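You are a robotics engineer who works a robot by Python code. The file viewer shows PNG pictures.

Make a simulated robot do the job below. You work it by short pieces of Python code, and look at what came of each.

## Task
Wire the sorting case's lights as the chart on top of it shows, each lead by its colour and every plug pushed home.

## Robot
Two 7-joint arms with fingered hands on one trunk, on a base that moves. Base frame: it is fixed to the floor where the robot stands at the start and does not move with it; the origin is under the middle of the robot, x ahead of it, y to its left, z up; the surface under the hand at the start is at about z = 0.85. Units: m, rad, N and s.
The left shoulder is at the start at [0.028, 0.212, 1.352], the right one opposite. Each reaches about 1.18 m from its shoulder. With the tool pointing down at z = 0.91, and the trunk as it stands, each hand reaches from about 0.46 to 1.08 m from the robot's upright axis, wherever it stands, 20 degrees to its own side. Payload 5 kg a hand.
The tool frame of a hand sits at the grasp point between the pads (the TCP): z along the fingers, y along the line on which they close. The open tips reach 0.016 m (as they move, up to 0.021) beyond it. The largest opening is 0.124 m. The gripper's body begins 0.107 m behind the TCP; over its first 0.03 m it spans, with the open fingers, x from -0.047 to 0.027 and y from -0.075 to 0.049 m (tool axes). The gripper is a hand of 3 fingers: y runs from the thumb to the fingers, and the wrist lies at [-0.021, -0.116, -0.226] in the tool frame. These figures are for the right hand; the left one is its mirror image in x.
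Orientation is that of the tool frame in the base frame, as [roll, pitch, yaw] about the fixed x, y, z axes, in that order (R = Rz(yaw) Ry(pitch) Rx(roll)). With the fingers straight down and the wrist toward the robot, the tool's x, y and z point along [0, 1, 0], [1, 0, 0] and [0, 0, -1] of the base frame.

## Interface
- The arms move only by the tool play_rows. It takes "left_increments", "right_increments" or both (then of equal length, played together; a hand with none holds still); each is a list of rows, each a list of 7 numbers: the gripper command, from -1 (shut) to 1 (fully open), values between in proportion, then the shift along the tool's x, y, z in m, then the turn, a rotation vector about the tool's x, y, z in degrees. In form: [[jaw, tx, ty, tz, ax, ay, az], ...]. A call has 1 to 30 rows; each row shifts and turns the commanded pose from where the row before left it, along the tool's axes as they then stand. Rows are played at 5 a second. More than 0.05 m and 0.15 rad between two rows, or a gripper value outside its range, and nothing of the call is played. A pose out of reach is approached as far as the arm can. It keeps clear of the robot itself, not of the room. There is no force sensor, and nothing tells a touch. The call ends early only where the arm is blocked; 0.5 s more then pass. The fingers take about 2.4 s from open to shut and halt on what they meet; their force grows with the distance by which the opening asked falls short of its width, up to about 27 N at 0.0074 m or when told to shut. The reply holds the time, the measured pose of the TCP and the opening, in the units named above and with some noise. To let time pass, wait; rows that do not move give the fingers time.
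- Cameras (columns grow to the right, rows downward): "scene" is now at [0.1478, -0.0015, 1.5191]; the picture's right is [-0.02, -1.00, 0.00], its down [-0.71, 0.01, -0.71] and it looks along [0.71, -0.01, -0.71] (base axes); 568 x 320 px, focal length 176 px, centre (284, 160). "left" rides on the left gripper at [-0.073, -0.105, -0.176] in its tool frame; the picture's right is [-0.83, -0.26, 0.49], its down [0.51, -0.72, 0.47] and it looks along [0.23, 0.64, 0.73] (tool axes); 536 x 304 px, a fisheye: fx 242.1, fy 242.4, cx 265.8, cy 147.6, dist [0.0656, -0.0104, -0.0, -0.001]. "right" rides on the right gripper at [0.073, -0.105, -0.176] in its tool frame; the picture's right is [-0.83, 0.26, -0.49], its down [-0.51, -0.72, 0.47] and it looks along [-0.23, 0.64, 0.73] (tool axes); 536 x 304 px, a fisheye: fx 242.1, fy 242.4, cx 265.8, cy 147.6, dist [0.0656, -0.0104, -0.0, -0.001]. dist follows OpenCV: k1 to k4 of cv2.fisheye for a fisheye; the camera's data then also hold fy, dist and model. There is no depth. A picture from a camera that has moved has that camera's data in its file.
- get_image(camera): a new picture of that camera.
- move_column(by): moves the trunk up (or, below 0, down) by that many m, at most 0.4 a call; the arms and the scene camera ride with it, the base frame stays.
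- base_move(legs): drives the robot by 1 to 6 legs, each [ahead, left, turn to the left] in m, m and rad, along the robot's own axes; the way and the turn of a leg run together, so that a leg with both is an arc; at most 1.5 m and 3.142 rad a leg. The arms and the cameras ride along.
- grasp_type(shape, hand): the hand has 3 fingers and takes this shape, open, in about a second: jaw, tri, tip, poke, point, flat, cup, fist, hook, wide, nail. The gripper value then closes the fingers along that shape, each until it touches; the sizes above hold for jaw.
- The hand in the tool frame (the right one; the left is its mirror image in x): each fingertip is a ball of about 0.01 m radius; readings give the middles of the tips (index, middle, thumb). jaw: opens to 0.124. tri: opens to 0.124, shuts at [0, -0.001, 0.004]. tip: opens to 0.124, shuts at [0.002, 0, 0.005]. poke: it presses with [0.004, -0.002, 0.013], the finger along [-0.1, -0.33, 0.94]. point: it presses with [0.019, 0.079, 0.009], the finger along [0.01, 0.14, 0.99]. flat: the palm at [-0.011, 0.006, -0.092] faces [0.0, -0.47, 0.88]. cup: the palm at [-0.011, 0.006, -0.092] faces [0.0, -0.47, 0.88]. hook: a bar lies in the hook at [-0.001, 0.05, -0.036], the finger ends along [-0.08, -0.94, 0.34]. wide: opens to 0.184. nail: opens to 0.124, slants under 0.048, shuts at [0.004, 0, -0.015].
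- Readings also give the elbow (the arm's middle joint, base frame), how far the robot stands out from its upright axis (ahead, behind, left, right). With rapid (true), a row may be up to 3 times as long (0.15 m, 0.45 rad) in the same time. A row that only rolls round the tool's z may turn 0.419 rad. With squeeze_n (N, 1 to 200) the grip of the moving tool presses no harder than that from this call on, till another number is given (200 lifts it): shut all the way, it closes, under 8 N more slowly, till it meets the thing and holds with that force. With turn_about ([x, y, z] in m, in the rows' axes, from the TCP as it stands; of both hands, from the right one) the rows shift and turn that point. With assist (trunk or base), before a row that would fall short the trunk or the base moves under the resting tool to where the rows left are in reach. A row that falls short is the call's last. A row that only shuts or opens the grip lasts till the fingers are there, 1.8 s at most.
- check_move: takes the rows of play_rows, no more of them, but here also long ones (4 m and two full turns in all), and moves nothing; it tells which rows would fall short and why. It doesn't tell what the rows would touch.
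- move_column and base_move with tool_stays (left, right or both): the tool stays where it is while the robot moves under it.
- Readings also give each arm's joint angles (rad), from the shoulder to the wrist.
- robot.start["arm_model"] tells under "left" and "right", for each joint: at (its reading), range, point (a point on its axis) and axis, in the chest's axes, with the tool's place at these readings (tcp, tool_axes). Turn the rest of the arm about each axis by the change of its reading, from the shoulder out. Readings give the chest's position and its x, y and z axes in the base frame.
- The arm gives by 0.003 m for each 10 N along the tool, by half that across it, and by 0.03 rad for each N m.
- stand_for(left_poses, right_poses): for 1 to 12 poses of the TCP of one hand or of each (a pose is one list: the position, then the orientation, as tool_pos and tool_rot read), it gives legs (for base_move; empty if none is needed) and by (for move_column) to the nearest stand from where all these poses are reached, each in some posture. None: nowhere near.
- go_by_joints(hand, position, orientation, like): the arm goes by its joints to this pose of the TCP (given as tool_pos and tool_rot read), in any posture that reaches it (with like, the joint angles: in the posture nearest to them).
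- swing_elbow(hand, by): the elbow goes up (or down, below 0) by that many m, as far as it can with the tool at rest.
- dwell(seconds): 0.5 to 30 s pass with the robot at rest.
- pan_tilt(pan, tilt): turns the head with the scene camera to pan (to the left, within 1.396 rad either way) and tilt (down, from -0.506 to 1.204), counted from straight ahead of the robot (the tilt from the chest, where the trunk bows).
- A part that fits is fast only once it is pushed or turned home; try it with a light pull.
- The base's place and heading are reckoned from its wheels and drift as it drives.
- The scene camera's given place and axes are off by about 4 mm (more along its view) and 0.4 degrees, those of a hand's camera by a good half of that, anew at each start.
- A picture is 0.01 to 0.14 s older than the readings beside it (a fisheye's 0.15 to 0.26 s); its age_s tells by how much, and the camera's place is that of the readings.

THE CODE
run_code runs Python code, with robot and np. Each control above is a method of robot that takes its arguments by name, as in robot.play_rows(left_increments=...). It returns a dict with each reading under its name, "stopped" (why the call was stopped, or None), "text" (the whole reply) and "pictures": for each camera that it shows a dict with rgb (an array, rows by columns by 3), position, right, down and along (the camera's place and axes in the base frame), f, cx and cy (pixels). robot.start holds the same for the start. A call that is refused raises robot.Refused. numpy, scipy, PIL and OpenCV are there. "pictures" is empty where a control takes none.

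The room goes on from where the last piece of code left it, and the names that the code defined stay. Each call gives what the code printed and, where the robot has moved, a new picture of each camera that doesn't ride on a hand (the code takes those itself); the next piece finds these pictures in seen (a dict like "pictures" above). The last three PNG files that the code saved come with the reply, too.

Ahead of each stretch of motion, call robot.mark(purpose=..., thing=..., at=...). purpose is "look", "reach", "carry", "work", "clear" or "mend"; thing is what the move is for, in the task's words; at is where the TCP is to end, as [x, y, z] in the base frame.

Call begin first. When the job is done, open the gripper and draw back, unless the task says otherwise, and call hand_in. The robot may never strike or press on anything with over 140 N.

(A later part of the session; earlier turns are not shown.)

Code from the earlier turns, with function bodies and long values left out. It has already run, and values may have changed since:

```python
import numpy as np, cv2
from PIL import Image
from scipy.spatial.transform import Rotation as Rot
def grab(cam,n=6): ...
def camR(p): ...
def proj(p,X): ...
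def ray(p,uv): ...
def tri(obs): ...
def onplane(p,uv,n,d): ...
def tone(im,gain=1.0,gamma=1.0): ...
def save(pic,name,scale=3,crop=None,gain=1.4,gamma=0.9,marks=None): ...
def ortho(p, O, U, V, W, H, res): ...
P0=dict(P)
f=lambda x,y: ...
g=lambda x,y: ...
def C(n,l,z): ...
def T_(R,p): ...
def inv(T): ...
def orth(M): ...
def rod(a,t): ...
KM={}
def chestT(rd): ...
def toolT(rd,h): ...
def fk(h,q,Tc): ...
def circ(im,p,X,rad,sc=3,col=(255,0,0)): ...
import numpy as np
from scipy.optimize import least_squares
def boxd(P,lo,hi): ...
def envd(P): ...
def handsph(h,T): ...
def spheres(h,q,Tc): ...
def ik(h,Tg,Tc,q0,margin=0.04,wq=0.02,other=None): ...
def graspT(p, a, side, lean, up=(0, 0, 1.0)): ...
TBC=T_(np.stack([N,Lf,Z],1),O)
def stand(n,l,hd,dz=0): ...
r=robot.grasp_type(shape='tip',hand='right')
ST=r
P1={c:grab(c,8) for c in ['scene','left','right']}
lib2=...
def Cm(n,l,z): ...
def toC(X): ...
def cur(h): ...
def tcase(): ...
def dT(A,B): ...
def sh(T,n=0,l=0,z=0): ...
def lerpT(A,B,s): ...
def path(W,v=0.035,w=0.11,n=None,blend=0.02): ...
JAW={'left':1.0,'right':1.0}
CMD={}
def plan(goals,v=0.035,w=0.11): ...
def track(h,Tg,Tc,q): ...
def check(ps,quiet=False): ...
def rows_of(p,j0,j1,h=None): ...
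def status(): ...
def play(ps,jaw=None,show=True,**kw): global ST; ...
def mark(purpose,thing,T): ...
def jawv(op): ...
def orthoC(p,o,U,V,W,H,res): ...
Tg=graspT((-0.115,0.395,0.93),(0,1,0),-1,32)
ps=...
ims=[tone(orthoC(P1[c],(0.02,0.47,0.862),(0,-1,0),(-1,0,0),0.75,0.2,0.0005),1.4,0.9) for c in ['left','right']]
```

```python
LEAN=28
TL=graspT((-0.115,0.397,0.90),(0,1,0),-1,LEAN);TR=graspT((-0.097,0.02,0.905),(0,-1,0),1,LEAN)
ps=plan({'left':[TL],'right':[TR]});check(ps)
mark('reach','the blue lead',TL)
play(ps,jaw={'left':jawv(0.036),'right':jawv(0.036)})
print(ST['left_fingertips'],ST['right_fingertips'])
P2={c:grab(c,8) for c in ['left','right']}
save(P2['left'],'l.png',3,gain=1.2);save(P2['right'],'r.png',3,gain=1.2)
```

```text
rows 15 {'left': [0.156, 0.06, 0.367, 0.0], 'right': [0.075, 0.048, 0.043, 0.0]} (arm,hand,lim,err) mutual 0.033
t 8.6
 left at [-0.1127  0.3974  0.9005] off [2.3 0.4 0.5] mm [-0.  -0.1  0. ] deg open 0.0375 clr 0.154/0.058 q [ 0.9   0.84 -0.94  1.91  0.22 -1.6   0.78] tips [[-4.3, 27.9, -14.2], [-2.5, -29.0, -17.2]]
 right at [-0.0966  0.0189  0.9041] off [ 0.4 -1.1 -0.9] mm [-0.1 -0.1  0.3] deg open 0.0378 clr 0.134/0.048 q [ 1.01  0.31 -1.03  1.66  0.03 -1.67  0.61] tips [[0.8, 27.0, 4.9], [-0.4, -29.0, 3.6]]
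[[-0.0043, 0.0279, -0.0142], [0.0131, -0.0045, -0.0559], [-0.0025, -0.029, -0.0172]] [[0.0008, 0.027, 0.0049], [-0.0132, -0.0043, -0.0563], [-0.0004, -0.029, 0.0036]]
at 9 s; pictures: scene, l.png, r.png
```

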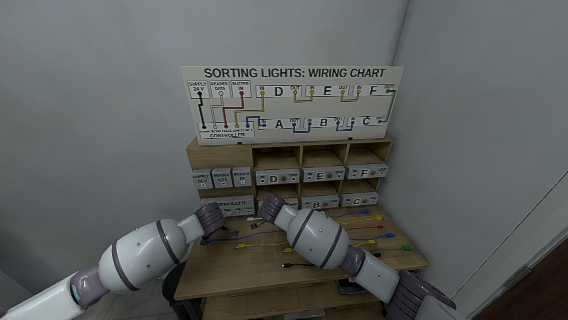

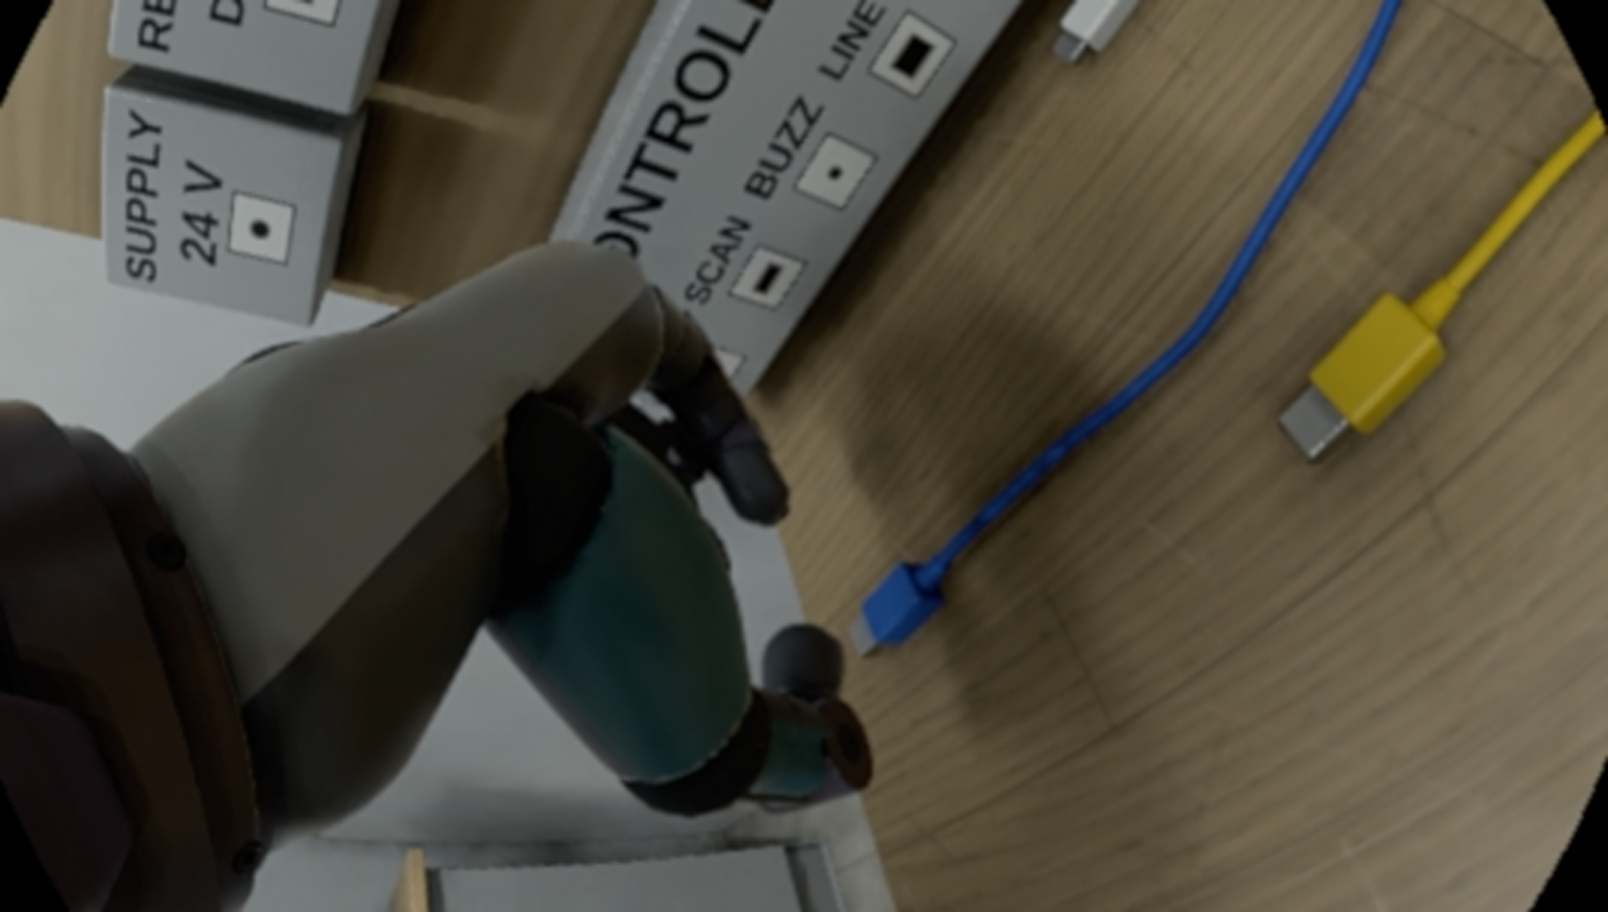

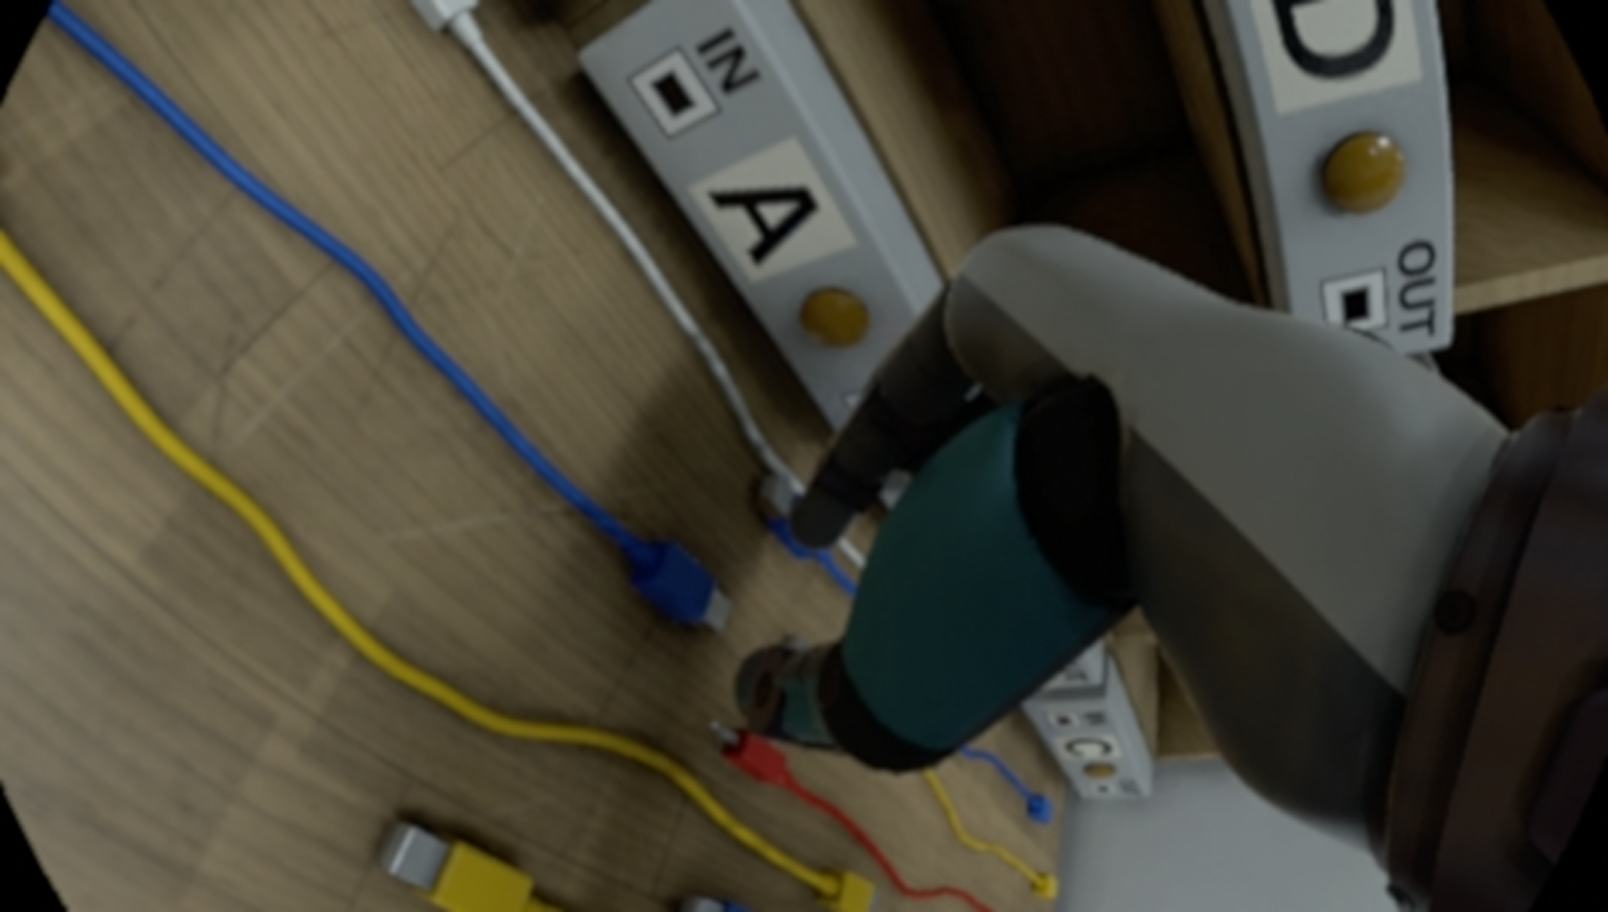

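```python
SK={'POWER':(0.411,.902),'SCAN':(0.363,.902),'BUZZ':(0.315,.902),'L2':(0.267,.902),'L1':(0.218,.902),'Ain':(0.142,.902),'Aout':(-0.002,.902),'Bin':(-0.078,.902),'Bout':(-0.222,.901),'Cin':(-0.297,.901),'Cout':(-0.441,.901),
'SUP':(0.398,1.081),'DATA':(0.315,1.081),'BZin':(0.230,1.081),'Din':(0.142,1.08),'Dout':(-0.002,1.079),'Ein':(-0.078,1.078),'Eout':(-0.222,1.078),'Fin':(-0.297,1.078),'Fout':(-0.441,1.078)}
def patch(p,k,s=0.04,res=0.0002):
    l,z=SK[k];return orthoC(p,(0,l+s/2,z+s/2),(0,-1,0),(0,0,-1),s,s,res)
ims=[tone(patch(P2[c],k),1.3) for c,k in [('left','SUP'),('left','SCAN'),('left','BUZZ'),('left','L2'),('right','Ain'),('right','Dout')]]
a=np.hstack(ims)
def crop(p,x0,y0,w,h,sc,gain=1.6): return cv2.resize(tone(p['rgb'][y0:y0+h,x0:x0+w],gain,0.8),None,fx=sc,fy=sc,interpolation=cv2.INTER_CUBIC)
b=np.hstack([crop(P2['left'],420,85,75,75,8),crop(P2['left'],245,165,75,75,8)])
Image.fromarray(np.vstack([a,b])).save('p.png')
```

```text
at 9 s; pictures: p.png
```

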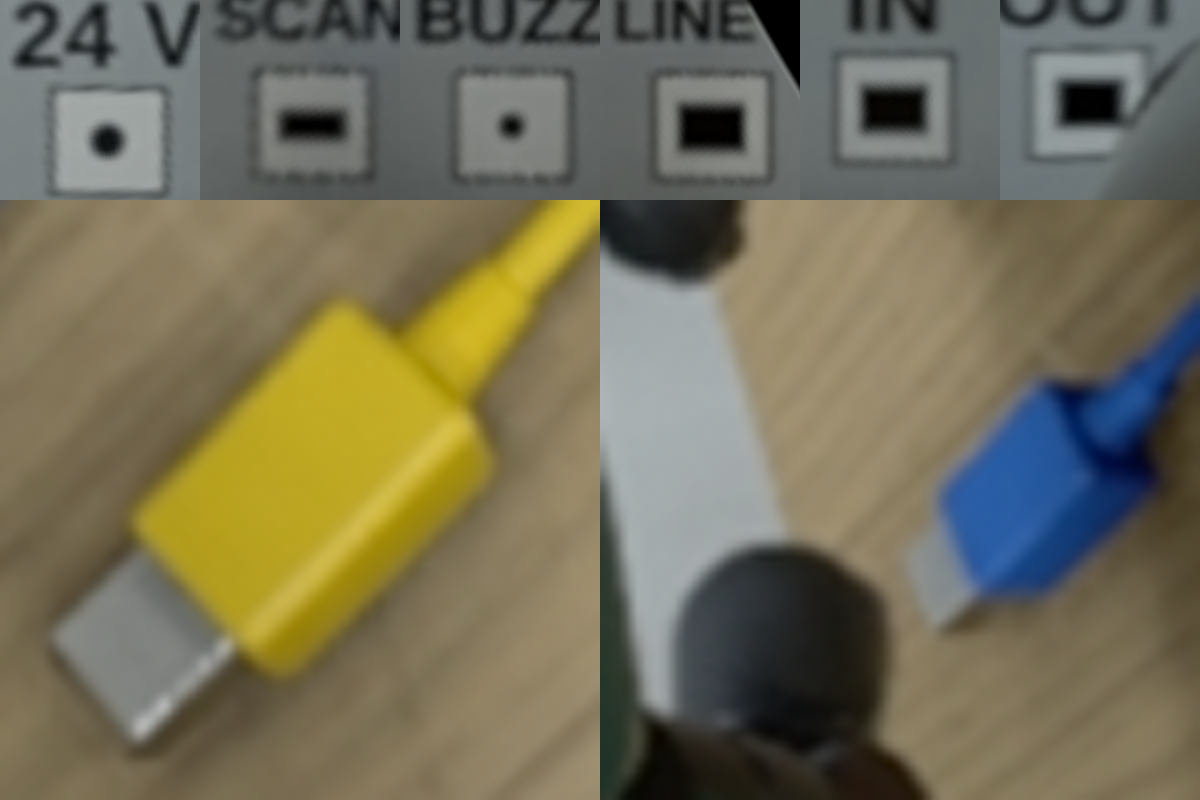

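```python
lib3='''
from scipy.ndimage import map_coordinates, gaussian_filter
HE={'left':np.zeros(6),'right':np.zeros(6)}
def cal(p,he=None):
    if p['cam']=='scene': return p
    he=HE[p['cam']] if he is None else he
    raw=p.get('raw',p);q=dict(raw);R=camR(raw);R2=R@Rot.from_rotvec(he[3:]).as_matrix()
    q['position']=raw['position']+R@he[:3];q['right'],q['down'],q['along']=R2.T;q['raw']=raw;return q
def snap(c,n=6): 
    p=grab(c,n);p['st']=ST;return cal(p)
def findsock(p,k,search=0.009):
    l,z=SK[k];uv=proj(p,Cm(0,l,z))
    if not(8<uv[0]<528 and 8<uv[1]<296) or (Cm(0,l,z)-p['position'])@p['along']<0.02: return None
    s=0.05;res=0.00025;im=patch(p,k,s,res).mean(2);c0=s/2/res
    g=gaussian_filter(im,5)/(gaussian_filter(im,28)+3);m=int(search/res);sub=g[int(c0)-m:int(c0)+m,int(c0)-m:int(c0)+m]
    iy,ix=np.unravel_index(sub.argmin(),sub.shape);c=np.array([ix+c0-m,iy+c0-m],float)
    dy,dx=np.mgrid[-32:33:2,-40:41:2];dx=dx.ravel();dy=dy.ravel()
    def rs(x):
        a=map_coordinates(im,[x[1]+dy,x[0]+dx],order=1,mode='nearest');b=a[::-1];return (a-b)-(a+b)*(x[2]*dx+x[3]*dy)*1e-3
    o=least_squares(lambda x:np.r_[rs(x),x[2:]*20],[c[0],c[1],0,0]);x=o.x
    a=map_coordinates(im,[x[1]+dy,x[0]+dx],order=1,mode='nearest');qual=np.std(rs(x))/(np.std(a)+1e-6)
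    ctr=a[len(a)//2]/(np.percentile(a,80)+1e-6)
    ll=l+(c0-x[0])*res;zz=z+(c0-x[1])*res
    return dict(k=k,l=ll,z=zz,uv=proj(p,Cm(0,ll,zz)),qual=qual,ctr=ctr)
OBS=[]
def addobs(p,name,verbose=True,qmax=0.3,search=0.009,only=None):
    got=[]
    for k in (only or SK):
        o=findsock(p,k,search)
        if o and o['qual']<qmax and o['ctr']<0.75 and abs(o['l']-SK[k][0])<search and abs(o['z']-SK[k][1])<search:
            OBS.append(dict(p=p.get('raw',p),k=k,uv=o['uv'],name=name));got.append('%s(%.1f,%.1f|%.2f)'%(k,(o['l']-SK[k][0])*1e3,(o['z']-SK[k][1])*1e3,o['qual']))
    if verbose: print(name,' '.join(got))
'''
exec(lib3)
for nm,PP in [('P0',P0),('P1',P1),('P2',P2)]:
    for c in ['left','right']: addobs(PP[c],nm+c)
```

```text
P0left L2(-0.4,2.4|0.15) L1(0.6,1.7|0.20) Ain(0.6,0.9|0.18) Aout(2.3,-1.0|0.16) Bin(2.5,-1.8|0.12) Bout(2.1,-3.0|0.12) Cin(1.1,-4.1|0.21) Cout(-1.3,-6.1|0.21) BZin(0.4,-0.2|0.18) Din(1.1,0.1|0.07) Dout(2.8,0.0|0.07) Ein(3.1,0.4|0.10)
P0right L2(-0.5,2.1|0.12) L1(-0.2,1.6|0.11) Ain(0.3,0.6|0.10) Aout(1.4,-0.4|0.10) Bin(1.7,-0.8|0.09) Bout(2.4,-0.9|0.12) Cin(1.2,-1.8|0.09) Cout(0.8,-3.2|0.14) Dout(0.4,2.3|0.05) Ein(1.1,2.9|0.07) Eout(1.7,2.0|0.07) Fin(0.8,1.5|0.11)
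P1left SCAN(-0.5,3.7|0.27) L2(-0.9,1.7|0.25) L1(-0.1,0.7|0.19) Ain(-0.7,-0.7|0.14) Aout(-1.0,-3.6|0.16) Bin(-2.3,-4.9|0.09) Bout(-5.8,-7.5|0.15) Cin(-8.8,-8.3|0.14) SUP(0.5,1.9|0.13) DATA(-0.5,0.8|0.09) BZin(-0.2,-0.3|0.22) Din(-0.4,-0.3|0.09) Dout(-0.5,-1.0|0.07) Ein(-1.3,-0.9|0.10)
P1right L2(2.2,-3.5|0.12) L1(2.3,-4.2|0.20) Ain(1.7,-4.9|0.13) Aout(1.2,-6.4|0.11) Bin(0.7,-7.7|0.11) Bout(-0.7,-8.2|0.14) BZin(0.4,-1.4|0.16) Din(0.2,-1.1|0.06) Dout(0.4,-1.2|0.07) Ein(0.2,-0.8|0.06) Eout(-1.0,-1.9|0.06)
P2left SCAN(-2.5,-5.0|0.05) BUZZ(-2.3,-5.1|0.13) L2(-2.2,-5.5|0.04) SUP(-1.5,-8.1|0.11)
P2right Ain(1.3,-1.8|0.03) Cin(-0.5,-3.4|0.14) Cout(-3.5,-4.2|0.07) Dout(2.1,-0.5|0.22)
at 9 s; pictures: none, as the robot has not moved
```

```python
lib4='''
def skpos(x):
    l0,pit,io,zl,zu,c0,cp,u0,up,zl2,zu2=x
    d={}
    for i,(a,b) in enumerate([('A','D'),('B','E'),('C','F')]):
        for nm,z in((a,zl),(b,zu)):
            d[nm+'in']=(l0-i*pit+io,z);d[nm+'out']=(l0-i*pit,z)
    for i,k in enumerate(['L1','L2','BUZZ','SCAN','POWER']): d[k]=(c0+i*cp,zl+zl2)
    for i,k in enumerate(['BZin','DATA','SUP']): d[k]=(u0+i*up,zu+zu2)
    return d
SKX=np.array([0,0.2195,0.143,0.901,1.079,0.218,0.048,0.23,0.084,0,0])
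STANCE={}
def bundle(apply=True,verbose=True):
    global TBC,SKX
    names=sorted(set(STANCE.get(o['name'],'now') for o in OBS)-{'now'})
    groups={}
    for o in OBS: groups.setdefault(o['name'],[]).append(o)
    gl=list(groups)
    def unpack(x):
        Tb=TBC@T_(Rot.from_rotvec([x[26]*0.1,x[27]*0.1,x[14]]).as_matrix(),[x[12],x[13],0]);return Tb
    def res(x,det=False):
        he={'left':x[:6],'right':x[6:12]};Tb=unpack(x);sk=skpos(x[15:26]);out=[];D={}
        for gi,nm in enumerate(gl):
            G=groups[nm];p=cal(G[0]['p'],he[G[0]['p']['cam']]);T=Tb;s=STANCE.get(nm,'now')
            if s!='now':
                y=x[28+3*names.index(s):][:3];T=Tb@T_(Rot.from_rotvec([0,0,y[2]]).as_matrix(),[y[0],y[1],0])
            X=np.array([[0,*sk[o['k']]] for o in G])@T[:3,:3].T+T[:3,3]
            e=(proj(p,X)-np.array([o['uv'] for o in G]));out.append(e.ravel()/0.15);D[nm]=e
        if det: return D
        out+=[x[:3]/0.002,x[3:6]/0.004,x[6:9]/0.002,x[9:12]/0.004,[x[15]/1e-5],x[24:26]/0.002,x[26:28]*0.1/0.001,x[28:]/0.03]
        return np.concatenate(out)
    x0=np.r_[HE['left'],HE['right'],0,0,0,SKX,0,0,np.zeros(3*len(names))]
    s=least_squares(res,x0,loss='soft_l1',x_scale=0.001);x=s.x
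    D=res(x,True)
    if verbose:
        print('rms px',{k:float(np.sqrt((v**2).mean()).round(2)) for k,v in D.items()})
        sd=np.sqrt(np.diag(np.linalg.inv(s.jac.T@s.jac)))
        print('HE',(x[:12]*1e3).round(1),'sd',(sd[:12]*1e3).round(1));print('case',(x[12:15]*1e3).round(1),(x[26:28]*100).round(1),'sk',x[15:26].round(4),'stance',(x[28:]*1e3).round(1))
    if apply:
        HE['left']=x[:6];HE['right']=x[6:12];old=TBC;Tb=unpack(x);u=np.degrees(0)
        TBC=T_(Rot.from_euler('z',np.arctan2(Tb[1,0],Tb[0,0])).as_matrix(),Tb[:3,3]);SKX=x[15:26];SK.update(skpos(SKX))
        for h in CMD: CMD[h]=inv(TBC)@old@CMD[h]
'''
exec(lib4)
STANCE.update({'P0left':'s0','P0right':'s0'})
bundle()
print({k:np.round(v,4).tolist() for k,v in SK.items()})
```

```text
rms px {'P0left': 0.18, 'P0right': 0.13, 'P1left': 0.13, 'P1right': 0.19, 'P2left': 0.06, 'P2right': 0.09}
HE [-1.5  2.8  1.5  3.8  0.5  4.6 -5.5  0.6  3.  -6.5  6.2  6.5] sd [1.  1.8 1.2 1.2 1.3 1.8 0.9 1.4 1.7 1.9 0.8 1.4]
case [ -0.3  -1.7 -15.8] [0.7 0.3] sk [-0.000e+00  2.199e-01  1.439e-01  8.937e-01  1.074e+00  2.209e-01
  4.910e-02  2.327e-01  8.620e-02 -3.000e-04 -0.000e+00] stance [3.5 1.3 1.6]
{'POWER': [0.4173, 0.8934], 'SCAN': [0.3682, 0.8934], 'BUZZ': [0.3191, 0.8934], 'L2': [0.27, 0.8934], 'L1': [0.2209, 0.8934], 'Ain': [0.1439, 0.8937], 'Aout': [-0.0, 0.8937], 'Bin': [-0.076, 0.8937], 'Bout': [-0.2199, 0.8937], 'Cin': [-0.2959, 0.8937], 'Cout': [-0.4398, 0.8937], 'SUP': [0.4052, 1.0739], 'DATA': [0.319, 1.0739], 'BZin': [0.2327, 1.0739], 'Din': [0.1439, 1.074], 'Dout': [-0.0, 1.074], 'Ein': [-0.076, 1.074], 'Eout': [-0.2199, 1.074], 'Fin': [-0.2959, 1.074], 'Fout': [-0.4398, 1.074]}
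at 9 s; pictures: none, as the robot has not moved
```

```python
lib5='''
from scipy.spatial import ConvexHull
import itertools
DIM={'rj':np.array([0.026,0.017,0.012,0.012,0.0117,0.008])}
SG=np.array(list(itertools.product([-1,1],repeat=3)),float)
def parts(d,kind='rj'):
    rm=0.0005 if kind in('rj','hd') else 0.45*d[4]
    return [(np.array([-d[0]/2,0,0]),np.array(d[:3])/2,0.0013),(np.array([d[3]/2-0.002,0,0]),np.array([d[3]/2+0.002,d[4]/2,d[5]/2]),rm),(np.array([-d[0]-0.02,0,0]),np.array([0.02,0.0045,0.0045]),0.001)]
def hitbox(o,D,c,hs):
    t1=(c-hs-o)/D;t2=(c+hs-o)/D;a=np.minimum(t1,t2).max(1);b=np.maximum(t1,t2).min(1);return (a<b)&(b>0),a
def fingers(st):
    out=[]
    for h in KM:
        T=toolT(st,h);t=np.array(st[h+'_fingertips'])
        for i,sg in((0,1),(2,-1)):
            dirv=np.array([0,sg*0.45,-0.89]) if st[h+'_shape']!='nail' else np.array([0,sg*0.75,-0.66])
            for s in np.arange(0,0.061,0.006): out.append(np.r_[T[:3,:3]@(t[i]+s*dirv)+T[:3,3],0.0112+(0.08*s if i==2 else 0.02*s)])
    return np.array(out)
def samples(p,Tb,d,kind):
    o=Tb[:3,:3].T@(p['position']-Tb[:3,3]);PR=parts(d,kind);S=[]
    F=fingers(p['st']) if 'st' in p else None
    for j,(c,hs,r) in enumerate(PR[:2]):
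        V=c+SG*(hs-r);uv=proj(p,V@Tb[:3,:3].T+Tb[:3,3]);hv=ConvexHull(uv).vertices;m=uv.mean(0)
        for a,b in zip(hv,np.roll(hv,-1)):
            L=np.linalg.norm(uv[a]-uv[b])
            if L<1.2: continue
            n=np.array([uv[b,1]-uv[a,1],uv[a,0]-uv[b,0]])/L
            if n@(uv[a]-m)<0: n=-n
            k=max(1,int(L/1.0));ts=(np.arange(k)+.5)/k
            for t in ts:
                sg=SG[a]*(1-t)+SG[b]*t;X=c+sg*(hs-r);v=X-o;v/=np.linalg.norm(v);n3=np.cross(V[b]-V[a],v);n3/=np.linalg.norm(n3)+1e-12
                if n3@(X-c)<0: n3=-n3
                Xs=X+r*n3;ok=True
                if j==1 and Xs[0]<0.0008: continue
                for jj,(c2,h2,r2) in enumerate(PR):
                    if jj==j: continue
                    hit,ta=hitbox(o,(Xs-o)[None]+1e-12,c2,h2+0.0004)
                    if hit[0] and (ta[0]<1 or jj==2): ok=False
                if ok and F is not None:
                    Xw=Tb[:3,:3]@Xs+Tb[:3,3];w=Xw-p['position'];Lw=np.linalg.norm(w);w/=Lw;f=F[:,:3]-p['position'];tt=f@w
                    if np.any((np.linalg.norm(f-tt[:,None]*w,axis=1)<F[:,3])&(tt<Lw+0.004)&(tt>0)): ok=False
                if ok: S.append((j,sg,n3,n))
    return S
def spts(S,Tb,d,kind):
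    PR=parts(d,kind);X=np.array([PR[j][0]+sg*(PR[j][1]-PR[j][2])+PR[j][2]*n3 for j,sg,n3,n in S]);return X@Tb[:3,:3].T+Tb[:3,3]
def feat(p):
    raw=p.get('raw',p)
    if 'feat' not in raw:
        im=raw['rgb'].astype(np.float32);Y=im.mean(2,keepdims=True);raw['feat']=np.concatenate([Y*0.8,(im-Y)*1.3],2)
    return raw['feat']
def measure(p,uv,n,rng):
    F=feat(p);s=np.arange(-rng-0.5,rng+0.51,0.25);t=np.stack([-n[:,1],n[:,0]],1);pr=0
    for k in(-0.6,0,0.6):
        Q=uv[:,None]+s[None,:,None]*n[:,None]+k*t[:,None];pr=pr+cv2.remap(F,Q[...,0].astype(np.float32),Q[...,1].astype(np.float32),cv2.INTER_CUBIC)/3
    g=np.linalg.norm(pr[:,4:]-pr[:,:-4],axis=2);s=s[2:-2];gw=np.minimum(g,25+0.2*g)*np.exp(-s**2/(2*(rng*0.9)**2))
    pk=np.zeros_like(g,bool);pk[:,1:-1]=(g[:,1:-1]>=g[:,:-2])&(g[:,1:-1]>g[:,2:]);i=np.clip((gw*pk).argmax(1),1,len(s)-2);r=np.arange(len(i))
    a,b,c=g[r,i-1],g[r,i],g[r,i+1];off=s[i]+0.25*np.clip(0.5*(a-c)/(a-2*b+c-1e-9),-1,1)
    inb=(uv[:,0]>3)&(uv[:,0]<532)&(uv[:,1]>3)&(uv[:,1]<300)
    return off,np.clip((b-2)/10,0,1)*pk[r,i]*inb
def dpose(x): return T_(Rot.from_rotvec(x[3:6]).as_matrix(),x[:3])
def fitplug(views,T0,kind='rj',sig=(.005,.005,.005,.1,.1,.1),fitdim=False,rngs=(3,3,2,1.5,1.2,1.2),verbose=True,piv=-0.013):
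    # T0 in the case frame; views: pictures, or (picture, G) with the plug at G@T
    d0=DIM[kind];x=np.zeros(12);sig=np.r_[sig,[0.003 if fitdim else 1e-6]*6]
    Pv=T_(np.eye(3),[piv,0,0]);V=[(cal(v),np.eye(4)) if isinstance(v,dict) else (cal(v[0]),v[1]) for v in views]
    TT=lambda x:T0@Pv@dpose(x)@inv(Pv)
    for rng in rngs:
        M=[]
        for p,G in V:
            S=samples(p,TBC@G@TT(x),d0+x[6:],kind)
            if len(S)<3: continue
            uv=proj(p,spts(S,TBC@G@TT(x),d0+x[6:],kind));n=np.array([s[3] for s in S]);off,w=measure(p,uv,n,rng);M.append((p,G,S,n,uv+off[:,None]*n,w))
        def res(y):
            o=[w*((proj(p,spts(S,TBC@G@TT(y*sig),d0+(y*sig)[6:],kind))-tg)*n).sum(1)/0.4 for p,G,S,n,tg,w in M]
            e=np.concatenate(o);return np.r_[np.sign(e)*np.sqrt(np.log1p(e*e)),y]
        s=least_squares(res,x/sig,max_nfev=12);x=s.x*sig
    T=TT(x);sd=np.sqrt(np.diag(np.linalg.inv(s.jac.T@s.jac)))*sig
    if verbose: print('plug',T[:3,3].round(4),'rpy',Rot.from_matrix(T[:3,:3]).as_euler('xyz',degrees=True).round(1),'d',(x[:3]*1e3).round(1),np.degrees(x[3:6]).round(1),'sd',(sd[:3]*1e3).round(2),np.degrees(sd[3:6]).round(1),'n',[int((m[5]>.3).sum()) for m in M],'rms %.2f'%np.sqrt((s.fun[:-12]**2).mean()),((d0+x[6:])*1e3).round(1) if fitdim else '')
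    return (T,d0+x[6:]) if fitdim else T
def overlay(p,T,kind='rj',d=None,half=0.032,size=420,extra=None,gain=None,draw=True):
    p=cal(p);d=DIM[kind] if d is None else d;Tb=TBC@T;c=Tb[:3,:3]@[-0.004,0,0]+Tb[:3,3];uv=proj(p,c);hp=half/np.linalg.norm(c-p['position'])*255;sc=size/(2*hp)
    A=np.array([[sc,0,size/2-uv[0]*sc],[0,sc,size/2-uv[1]*sc]]);im=cv2.warpAffine(p['rgb'].astype(np.float32),A,(size,size),flags=cv2.INTER_CUBIC)
    im=tone(im,gain or 235/max(40,np.percentile(im,99)),0.75).copy()
    if draw:
        S=samples(p,Tb,d,kind)
        if S:
            for q in proj(p,spts(S,Tb,d,kind)): cv2.circle(im,tuple((A@np.r_[q,1]).round().astype(int)),1,(255,0,255),-1)
    for X in(extra if extra is not None else []): cv2.drawMarker(im,tuple((A@np.r_[proj(p,Cm(*X)),1]).round().astype(int)),(0,255,0),cv2.MARKER_CROSS,7,1)
    return im
def show(ims,name='o.png'): Image.fromarray(np.hstack(ims)).save(name)
def plugT(n,l,z,yaw): return T_(Rot.from_euler('z',yaw,degrees=True).as_matrix(),[n,l,z])
'''
exec(lib5)
for c in P2: P2[c]['st']=ST
f3=lambda x,y:((x+.5)/3-.5,(y+.5)/3-.5);f2=lambda x,y:((x+.5)/2-.5,(y+.5)/2-.5)
X,e=tri([(cal(P2['left']),f3(1378,362)),(cal(P1['left']),f2(832,451)),(cal(P1['right']),f2(7,299))]);print(toC(X),e)
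c=toC(X)
Ty,d=fitplug([P2['left'],P1['left']],plugT(c[0],c[1]+0.013,c[2],90),fitdim=True,sig=(.005,.005,.005,.01,.01,.1),rngs=(5,4,3,2,1.5,1.2))
X,e=tri([(cal(P2['left']),f3(902,604)),(cal(P1['left']),f2(684,501))]);c=toC(X);print(c,e)
Tb,d2=fitplug([P2['left'],P1['left']],plugT(c[0],c[1]+0.013,c[2],90),fitdim=True,sig=(.005,.005,.005,.01,.01,.1))
X,e=tri([(cal(P2['right']),f3(675,583)),(cal(P1['right']),f2(194,338)),(cal(P1['left']),f2(941,277))]);c=toC(X);print(c,e)
Tr,d3=fitplug([P2['right'],P1['right'],P1['left']],plugT(c[0],c[1]-0.013,c[2],-90),fitdim=True,sig=(.005,.005,.005,.01,.01,.1))
show([overlay(P2['left'],Ty,d=d),overlay(P2['left'],Tb,d=d2),overlay(P2['right'],Tr,d=d3)])
```

```text
[-0.16385786  0.24803131  0.8574562 ] [array([-0.86,  0.24]), array([ 0.01, -0.37]), array([-0.16,  0.38])]
plug [-0.1624  0.2608  0.8511] rpy [-0.1  0.1 90.7] d [-0.2 -1.6 -6.3] [-0.1  0.1  0.7] sd [0.13 0.26 0.74] [0.6 0.5 0.3] n [117, 38] rms 0.37 [26.  15.5 14.6 11.4 11.  12.2]
[-0.11958014  0.40182425  0.85336945] [array([-0.04, -0.35]), array([0.01, 0.17])]
plug [-0.1202  0.4148  0.8534] rpy [-0.2 -0.  93.2] d [ 0.  -0.1  0. ] [-0.2 -0.   3.2] sd [0.44 0.25 0.44] [0.5 0.5 0.6] n [75, 36] rms 0.42 [25.6 15.8 13.  10.3 10.2 11. ]
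[-0.09860139  0.02925627  0.85681221] [array([0.8 , 0.04]), array([ 0.15, -0.01]), array([-0.12,  0.45])]
plug [-0.0974  0.0174  0.8553] rpy [  0.    0.1 -86.9] d [-1.1  0.5 -1.5] [0.  0.1 3.1] sd [0.35 0.22 0.35] [0.5 0.5 0.6] n [77, 32, 36] rms 0.53 [24.6 15.8 13.1 10.3 10.4 11.3]
at 9 s; pictures: o.png
```

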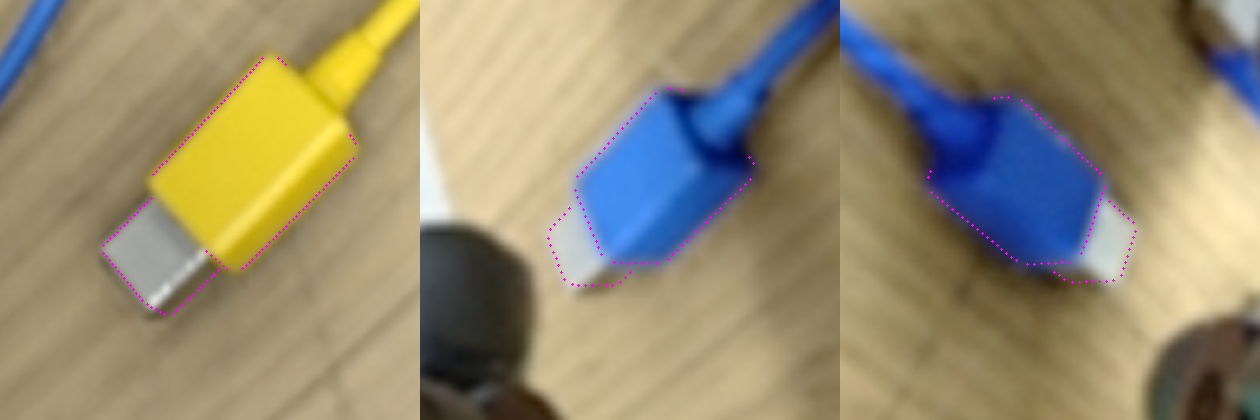

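```python
def sweep(pa,pb,n0,l0,W,H,zs,sg=(2,8)):
    out=[]
    for z in zs:
        a,b=[orthoC(cal(p),(n0,l0,z),(0,-1,0),(-1,0,0),W,H,0.0005).mean(2) for p in(pa,pb)]
        a,b=[gaussian_filter(x,sg[0])-gaussian_filter(x,sg[1]) for x in(a,b)];a,b=[np.clip(x,-3,3)[6:-6,6:-6] for x in(a,b)]
        out.append(np.corrcoef(a.ravel(),b.ravel())[0,1])
    i=int(np.argmax(out));return round(zs[i],4),round(out[i],2)
zs=np.arange(0.838,0.862,0.0005)
print(sweep(P2['left'],P1['left'],-0.04,0.42,0.15,0.06,zs),sweep(P2['left'],P1['left'],-0.135,0.43,0.13,0.08,zs),sweep(P2['right'],P1['right'],-0.035,0.18,0.12,0.05,zs),sweep(P2['right'],P1['left'],-0.035,0.18,0.12,0.05,zs),sweep(P2['right'],P1['right'],-0.112,0.15,0.1,0.035,zs))
DIM['rj']=np.array([0.0255,0.016,0.013,0.011,0.0115,0.008])
s_=(.003,.003,.003,.01,.01,.1)
Ty=fitplug([P2['left'],P1['left']],Ty,sig=s_)
Tb=fitplug([P2['left'],P1['left']],Tb,sig=s_)
Tr=fitplug([P2['right'],P1['right'],P1['left']],Tr,sig=s_)
show([overlay(P2['left'],Ty),overlay(P2['left'],Tb),overlay(P2['right'],Tr)])
```

```text
(np.float64(0.8465), np.float64(0.69)) (np.float64(0.845), np.float64(0.72)) (np.float64(0.849), np.float64(0.63)) (np.float64(0.8475), np.float64(0.72)) (np.float64(0.8485), np.float64(0.64))
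plug [-0.163   0.2607  0.8533] rpy [-0.5 -0.2 90.2] d [-0.1  0.7  2.1] [-0.4 -0.3 -0.4] sd [0.06 0.17 0.46] [0.5 0.5 0.3] n [131, 36] rms 0.66 
plug [-0.1205  0.4144  0.8539] rpy [-0.3 -0.6 93.3] d [-0.4  0.2  0.4] [-0.2 -0.6  0.1] sd [0.34 0.24 0.38] [0.5 0.5 0.5] n [79, 39] rms 0.56 
plug [-0.0971  0.0171  0.8554] rpy [  0.1   0.1 -85.8] d [ 0.3 -0.   0.1] [ 0.1 -0.   1.1] sd [0.31 0.2  0.34] [0.5 0.5 0.5] n [76, 35, 34] rms 0.63
at 9 s; pictures: o.png
```

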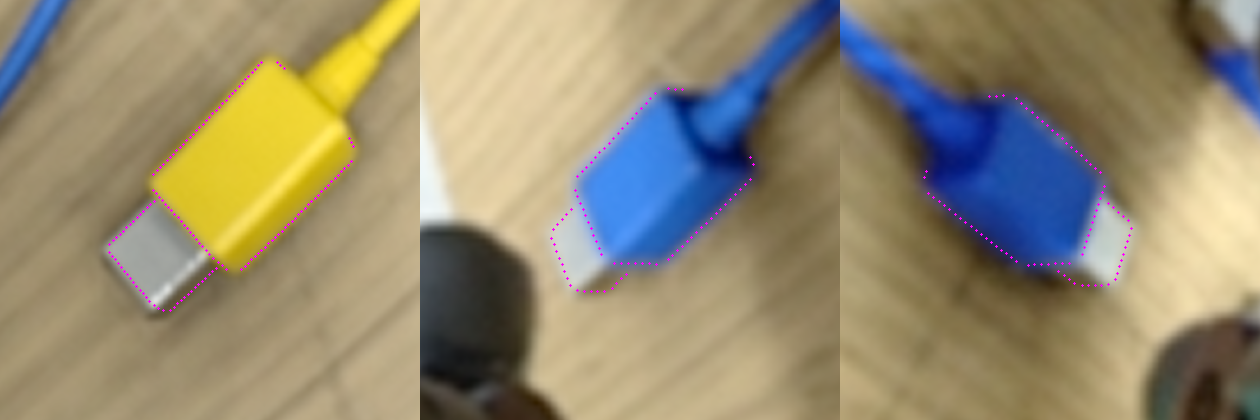

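```python
lib6='''
def sync(*hs):
    for h in (hs or KM): CMD[h]=cur(h)
PINCH={'left':np.array([-0.001,-0.001,0.0045]),'right':np.array([0.001,-0.001,0.0045])}
def gT(h,Tp,side,zball,back=0.014,lean=None):
    a=Tp[:3,0].copy();a[2]=0;a/=np.linalg.norm(a);c=Tp[:3,3]-back*a;c[2]=zball
    T=graspT(c,a,side,LEAN if lean is None else lean);T[:3,3]-=T[:3,:3]@PINCH[h];return T
def hold(hs,n=1,jaw=None,show=False,**kw): return play({h:[CMD[h]]*(n+1) for h in hs},jaw=jaw,show=show,**kw)
def go(goals,v=0.035,w=0.11,jaw=None,free=True,show=True,**kw):
    ps=plan(goals,v,w);ok=play(ps,jaw=jaw,show=show,**kw)
    if free: sync(*goals)
    return ok
'''
exec(lib6)
GL=gT('left',Tb,-1,0.8605);GR=gT('right',Tr,1,0.8605)
mark('reach','the blue lead',GL)
ST=robot.grasp_type(shape='tip',hand='left');sync()
ps=plan({'left':[sh(GL,z=0.012)],'right':[sh(GR,z=0.012)]},v=0.008);check(ps)
play(ps,jaw={'left':jawv(0.03),'right':jawv(0.03)});sync()
go({'left':[GL],'right':[GR]},v=0.006)
P3={c:snap(c) for c in KM}
show([overlay(P3['left'],Tb,half=0.045,size=600),overlay(P3['right'],Tr,half=0.045,size=600)])
```

```text
rows 6 {'left': [0.14, 0.047, 0.412, 0.0], 'right': [0.116, 0.044, 0.342, 0.0]} (arm,hand,lim,err) mutual 0.023
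t 11.4
 left at [-0.1216  0.3988  0.8768] off [-3.  -0.4 -0.1] mm [ 0.1  0.1 -0. ] deg open 0.0348 clr 0.140/0.048 q [ 0.88  0.82 -0.95  1.87  0.19 -1.6   0.81] tips [[-1.4, 28.1, 5.9], [-0.7, -28.1, 4.2]]
 right at [-0.0977  0.0314  0.8766] off [-0.5 -0.9 -0.3] mm [ 0.3 -0.1  0. ] deg open 0.0277 clr 0.117/0.045 q [ 0.99  0.3  -1.05  1.64  0.02 -1.61  0.6 ] tips [[2.3, 23.3, 5.0], [-0.5, -26.2, 3.6]]
t 12.7
 left at [-0.1177  0.3983  0.8666] off [ 1.  -1.   1.7] mm [-0.2  0.1 -0.3] deg open 0.0299 clr 0.132/0.038 q [ 0.87  0.81 -0.95  1.85  0.17 -1.58  0.82] tips [[-1.6, 24.4, 5.0], [-0.3, -25.9, 4.2]]
 right at [-0.0985  0.0328  0.8669] off [-1.2  0.4  2. ] mm [-0.  -0.1 -0.3] deg open 0.0278 clr 0.109/0.038 q [ 0.98  0.3  -1.06  1.62  0.02 -1.58  0.6 ] tips [[2.3, 23.3, 5.0], [-0.5, -26.2, 3.6]]
at 13 s; pictures: scene, o.png
```

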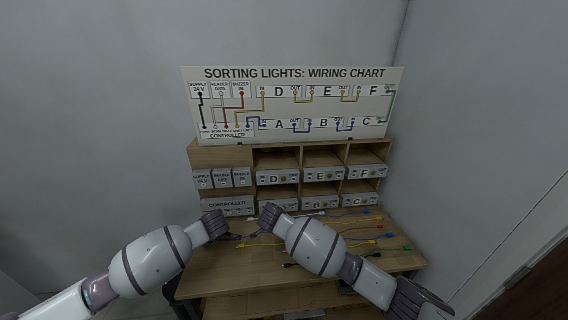

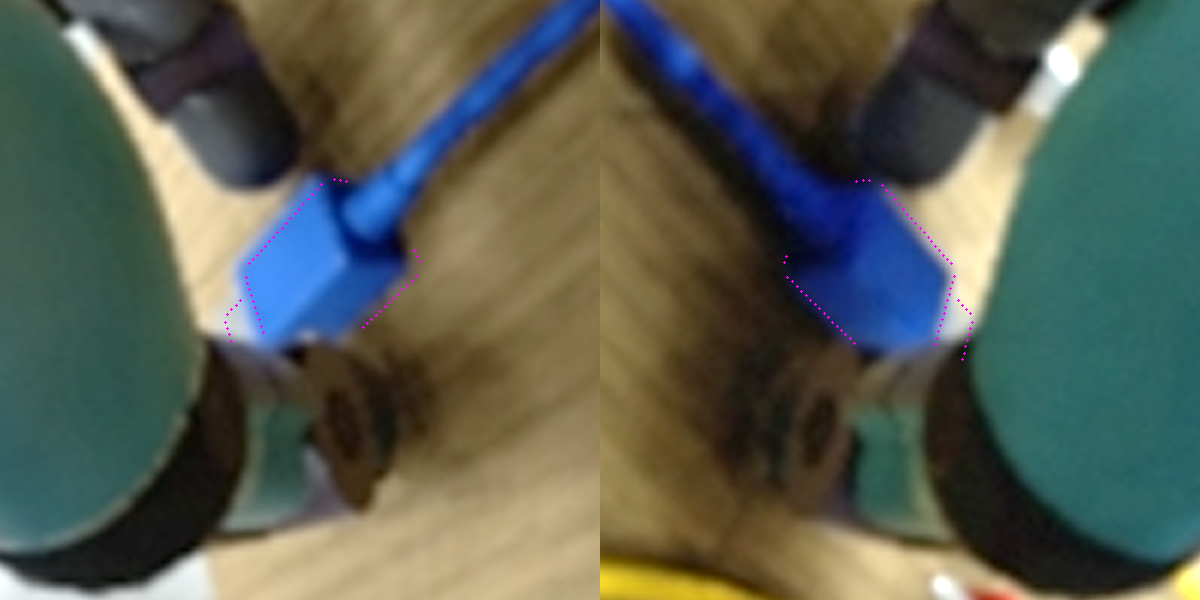

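```python
def camT(p):
    p=p.get('raw',p);return T_(camR(p),p['position'])
for h in KM:
    for nm,p,st in [('P0',P0[h],robot.start),('P2',P2[h],P2[h]['st']),('P3',P3[h],P3[h]['st'])]:
        M=inv(toolT(st,h))@camT(p);print(h,nm,(M[:3,3]*1e3).round(1),Rot.from_matrix(M[:3,:3]).as_euler('xyz',degrees=True).round(2))
r=robot.get_image(camera='left');print(r['text'],r['taken'])
print(np.array([robot.get_image(camera='left')['pictures']['left']['position'] for i in range(5)]))
```

```text
left P0 [ -70.2 -103.4 -175.3] [  32.77  -29.36 -162.39]
left P2 [ -74.4 -107.  -175.5] [  32.83  -29.44 -162.5 ]
left P3 [ -72.9 -104.7 -176.2] [  32.67  -29.52 -162.4 ]
right P0 [  72.3 -106.5 -174.8] [ 32.88  29.45 162.52]
right P2 [  72.5 -106.7 -176.3] [ 32.89  29.54 162.39]
right P3 [  73.6 -105.9 -177.8] [ 32.83  29.39 162.5 ]
taken 
[[0.6651 0.2626 0.987 ]
 [0.6651 0.2626 0.987 ]
 [0.6651 0.2626 0.987 ]
 [0.6651 0.2626 0.987 ]
 [0.6651 0.2626 0.987 ]]
at 13 s; pictures: none, as the robot has not moved
```

```python
old=ST;ST=robot.dwell(seconds=0.5);status()
P3b={c:snap(c,2) for c in KM}
for h in KM:
    for nm,p,st in [('P0',P0[h],robot.start),('P2',P2[h],P2[h]['st']),('P3',P3[h],P3[h]['st']),('P3b',P3b[h],ST)]:
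        T=toolT(st,h);F=fk(h,st[h+'_joint angles'],chestT(st))[0];M=inv(T)@camT(p);M2=inv(F)@camT(p)
        print(h,nm,'cam in tool',(M[:3,3]*1e3).round(1),'cam in fk',(M2[:3,3]*1e3).round(1),Rot.from_matrix(M2[:3,:3]).as_euler('xyz',degrees=True).round(2),'tool-fk base',((T[:3,3]-F[:3,3])*1e3).round(1),'cam-nom base',((camT(p)[:3,3]-(T@[0.073*(1 if h=='right' else -1),-.105,-.176,1])[:3])*1e3).round(1),st['chest position'])
```

```text
t 13.2
 left at [-0.1178  0.3978  0.8668] off [-0.2 -0.5  0.2] mm [-0.1 -0.   0.1] deg open 0.0286 clr 0.132/0.038 q [ 0.87  0.81 -0.95  1.85  0.17 -1.58  0.82] tips [[-1.6, 23.9, 5.0], [-0.3, -25.9, 4.2]]
 right at [-0.0985  0.0328  0.8668] off [ 0.   0.  -0.1] mm [-0.1  0.   0.1] deg open 0.0282 clr 0.109/0.038 q [ 0.98  0.3  -1.06  1.62  0.02 -1.58  0.6 ] tips [[2.3, 23.3, 5.0], [-0.5, -26.2, 3.6]]
left P0 cam in tool [ -70.2 -103.4 -175.3] cam in fk [ -71.8 -103.2 -175.3] [  32.72  -29.45 -162.56] tool-fk base [-0.1 -0.9  0.1] cam-nom base [ 1.6  2.8 -0.7] [0.0083, 0.0004, 1.3563]
left P2 cam in tool [ -74.4 -107.  -175.5] cam in fk [ -74.8 -106.2 -174.8] [  32.75  -29.36 -162.42] tool-fk base [ 0.5 -0.1 -1.1] cam-nom base [-1.8 -1.2 -1.1] [0.0795, 0.0887, 1.3573]
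left P3 cam in tool [ -72.9 -104.7 -176.2] cam in fk [ -72.1 -105.4 -173.5] [  32.64  -29.62 -162.36] tool-fk base [-1.   2.  -1.7] cam-nom base [0.3 0.  0.2] [0.0793, 0.0876, 1.3571]
left P3b cam in tool [ -73.1 -104.7 -176.2] cam in fk [ -72.3 -105.9 -173.9] [  32.7   -29.55 -162.38] tool-fk base [-1.2  1.4 -1.6] cam-nom base [ 0.3 -0.1  0.1] [0.0792, 0.0874, 1.357]
right P0 cam in tool [  72.3 -106.5 -174.8] cam in fk [  72.7 -105.7 -175.4] [ 32.78  29.4  162.39] tool-fk base [0.6 0.6 0.3] cam-nom base [-1.5 -0.7 -1.2] [0.0083, 0.0004, 1.3563]
right P2 cam in tool [  72.5 -106.7 -176.3] cam in fk [  73.7 -106.6 -175.1] [ 32.83  29.51 162.41] tool-fk base [-0.2  0.3 -1.6] cam-nom base [-1.6 -0.5  0.4] [0.0795, 0.0887, 1.3573]
right P3 cam in tool [  73.6 -105.9 -177.8] cam in fk [  74.1 -106.1 -176.5] [ 32.87  29.48 162.55] tool-fk base [-0.  -0.3 -1.1] cam-nom base [-1.2  1.2  1.3] [0.0793, 0.0876, 1.3571]
right P3b cam in tool [  73.6 -105.9 -177.9] cam in fk [  74.3 -106.2 -176.5] [ 32.8   29.47 162.55] tool-fk base [-0.3 -0.4 -1.1] cam-nom base [-1.2  1.2  1.4] [0.0792, 0.0874, 1.357]
at 13 s; pictures: scene
```

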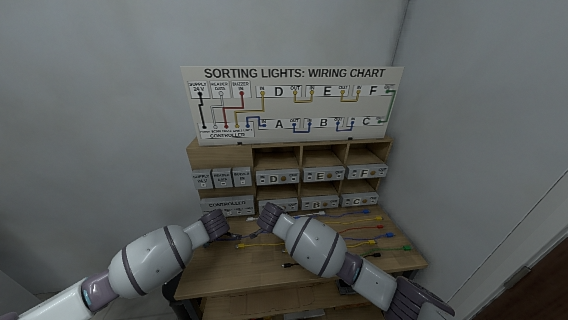

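```python
MOUNT={h:T_(Rot.from_euler('xyz',[32.8,s*29.47,s*162.45],degrees=True).as_matrix(),[s*0.073,-0.105,-0.176]) for h,s in(('left',-1),('right',1))}
def withT(p,T):
    q=dict(p.get('raw',p));q.pop('raw',None);q['position']=T[:3,3];q['right'],q['down'],q['along']=T[:3,:3].T;return q
for h,ks in(('left',['SUP','SCAN','BUZZ','L2']),('right',['Ain','Cin','Cout'])):
    for hyp in ['cam','tool','fk']:
        s=h+' '+hyp
        for p in (P2[h],P3b[h]):
            st=p['st'];T={'cam':camT(p),'tool':toolT(st,h)@MOUNT[h],'fk':fk(h,st[h+'_joint angles'],chestT(st))[0]@MOUNT[h]}[hyp]
            q=cal(withT(p,T));s+=' ||'
            for k in ks:
                o=findsock(q,k)
                if o and o['qual']<0.3: s+=' %s(%.1f,%.1f)'%(k,(o['l']-SK[k][0])*1e3,(o['z']-SK[k][1])*1e3)
            Tq=fitplug([q|{'st':st}] if False else [dict(withT(p,T),st=st)],Tb if h=='left' else Tr,sig=(.004,.004,1e-5,1e-4,1e-4,.02),verbose=False);s+=' plug %s'%(Tq[:2,3]*1e3).round(1)
        print(s)
```

```text
left cam || SUP(-0.9,0.3) SCAN(-0.7,0.4) BUZZ(-0.8,0.4) L2(-0.7,0.3) plug [-120.6  414.5] || SUP(-1.1,0.8) SCAN(-0.4,1.9) BUZZ(-0.3,1.8) plug [-118.5  416.8]
left tool || SUP(-1.4,0.9) SCAN(-0.7,2.5) BUZZ(-0.3,2.5) L2(0.1,2.4) plug [-118.   416.6] || SUP(-1.3,0.5) SCAN(-0.8,1.7) BUZZ(-0.7,1.6) plug [-118.7  416.2]
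left fk || SUP(-0.9,2.3) SCAN(-0.3,3.5) BUZZ(-0.1,3.4) L2(0.3,3.2) plug [-117.7  417.9] || SUP(-3.1,1.9) SCAN(-2.7,3.9) BUZZ(-2.3,3.9) plug [-116.4  416.8]
right cam || Ain(-0.6,0.3) Cin(1.0,0.2) Cout(1.3,0.2) plug [-97.1  17.3] || Ain(-0.5,0.6) Cin(-0.9,0.3) Cout(-2.4,0.1) plug [-97.9  17.2]
right tool || Ain(-0.5,0.7) Cin(1.9,-0.4) Cout(1.4,-0.8) plug [-96.3  17.9] || Ain(-1.7,-0.2) Cin(0.4,0.3) Cout(-0.1,0.3) plug [-97.8  17.1]
right fk || Ain(-0.7,2.3) Cin(3.1,1.6) Cout(3.6,1.5) plug [-95.1  16.2] || Ain(-1.2,1.1) Cin(2.6,1.1) Cout(3.1,1.0) plug [-96.4  16.1]
at 13 s; pictures: none, as the robot has not moved
```

```python
def rel(h,p,T,kind='rj',sig=(.004,.004,1e-5,1e-4,1e-4,.02)):
    q=dict(withT(p,toolT(p['st'],h)@MOUNT[h]),st=p['st']);return q
def ballz(h):
    T=cur(h);t=np.array(ST[h+'_fingertips']);return (t[[0,2]]@T[:3,:3].T+T[:3,3])[:,2].round(4)
sync()
for dz,dl in [(-0.004,0.001),(-0.0015,0),(-0.0015,0)]:
    go({'left':[sh(CMD['left'],z=dz,l=dl)],'right':[sh(CMD['right'],z=dz)]},v=0.004,free=False)
    print(ballz('left'),ballz('right'))
P4={c:snap(c) for c in KM}
show([overlay(P4['left'],Tb,half=0.045,size=500),overlay(P4['right'],Tr,half=0.045,size=500)])
```

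```text
t 14.1
 left at [-0.1182  0.3979  0.8674] off [-0.4 -1.   4.6] mm [-0.2 -0.1 -0.1] deg open 0.0296 clr 0.130/0.036 q [ 0.87  0.81 -0.95  1.85  0.17 -1.58  0.82] tips [[-1.6, 23.9, 5.0], [0.8, -25.2, 4.0]]
 right at [-0.0989  0.0353  0.8663] off [-0.4  2.5  3.5] mm [-0.4  0.2  0.3] deg open 0.0301 clr 0.107/0.036 q [ 0.98  0.3  -1.06  1.62  0.   -1.58  0.61] tips [[0.7, 23.9, 5.0], [-1.0, -25.2, 4.0]]
[0.8625 0.864 ] [0.8618 0.863 ]
t 14.8
 left at [-0.1182  0.3979  0.8673] off [-0.4 -1.   6. ] mm [-0.4 -0.1 -0.1] deg open 0.0301 clr 0.132/0.037 q [ 0.88  0.81 -0.96  1.85  0.17 -1.57  0.83] tips [[-1.6, 23.9, 5.0], [0.9, -26.0, 3.0]]
 right at [-0.0987  0.0355  0.8665] off [-0.2  2.6  5.2] mm [-0.5 -0.1  0.3] deg open 0.0278 clr 0.107/0.037 q [ 0.98  0.3  -1.06  1.62  0.   -1.57  0.61] tips [[0.7, 23.9, 5.0], [-0.5, -26.5, 4.1]]
[0.8624 0.8647] [0.862  0.8629]
t 15.5
 left at [-0.1185  0.3977  0.8673] off [-0.7 -1.1  7.5] mm [-0.4  0.1 -0.2] deg open 0.0293 clr 0.132/0.037 q [ 0.88  0.81 -0.96  1.85  0.17 -1.58  0.83] tips [[-1.6, 23.9, 5.0], [0.3, -25.1, 3.4]]
 right at [-0.0992  0.0353  0.8662] off [-0.7  2.5  6.4] mm [-0.6 -0.1  0.4] deg open 0.0308 clr 0.107/0.037 q [ 0.98  0.3  -1.06  1.62  0.   -1.57  0.61] tips [[0.6, 24.9, 4.8], [-0.6, -26.0, 3.0]]
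[0.8625 0.8641] [0.862  0.8635]
at 15 s; pictures: scene, o.png
```

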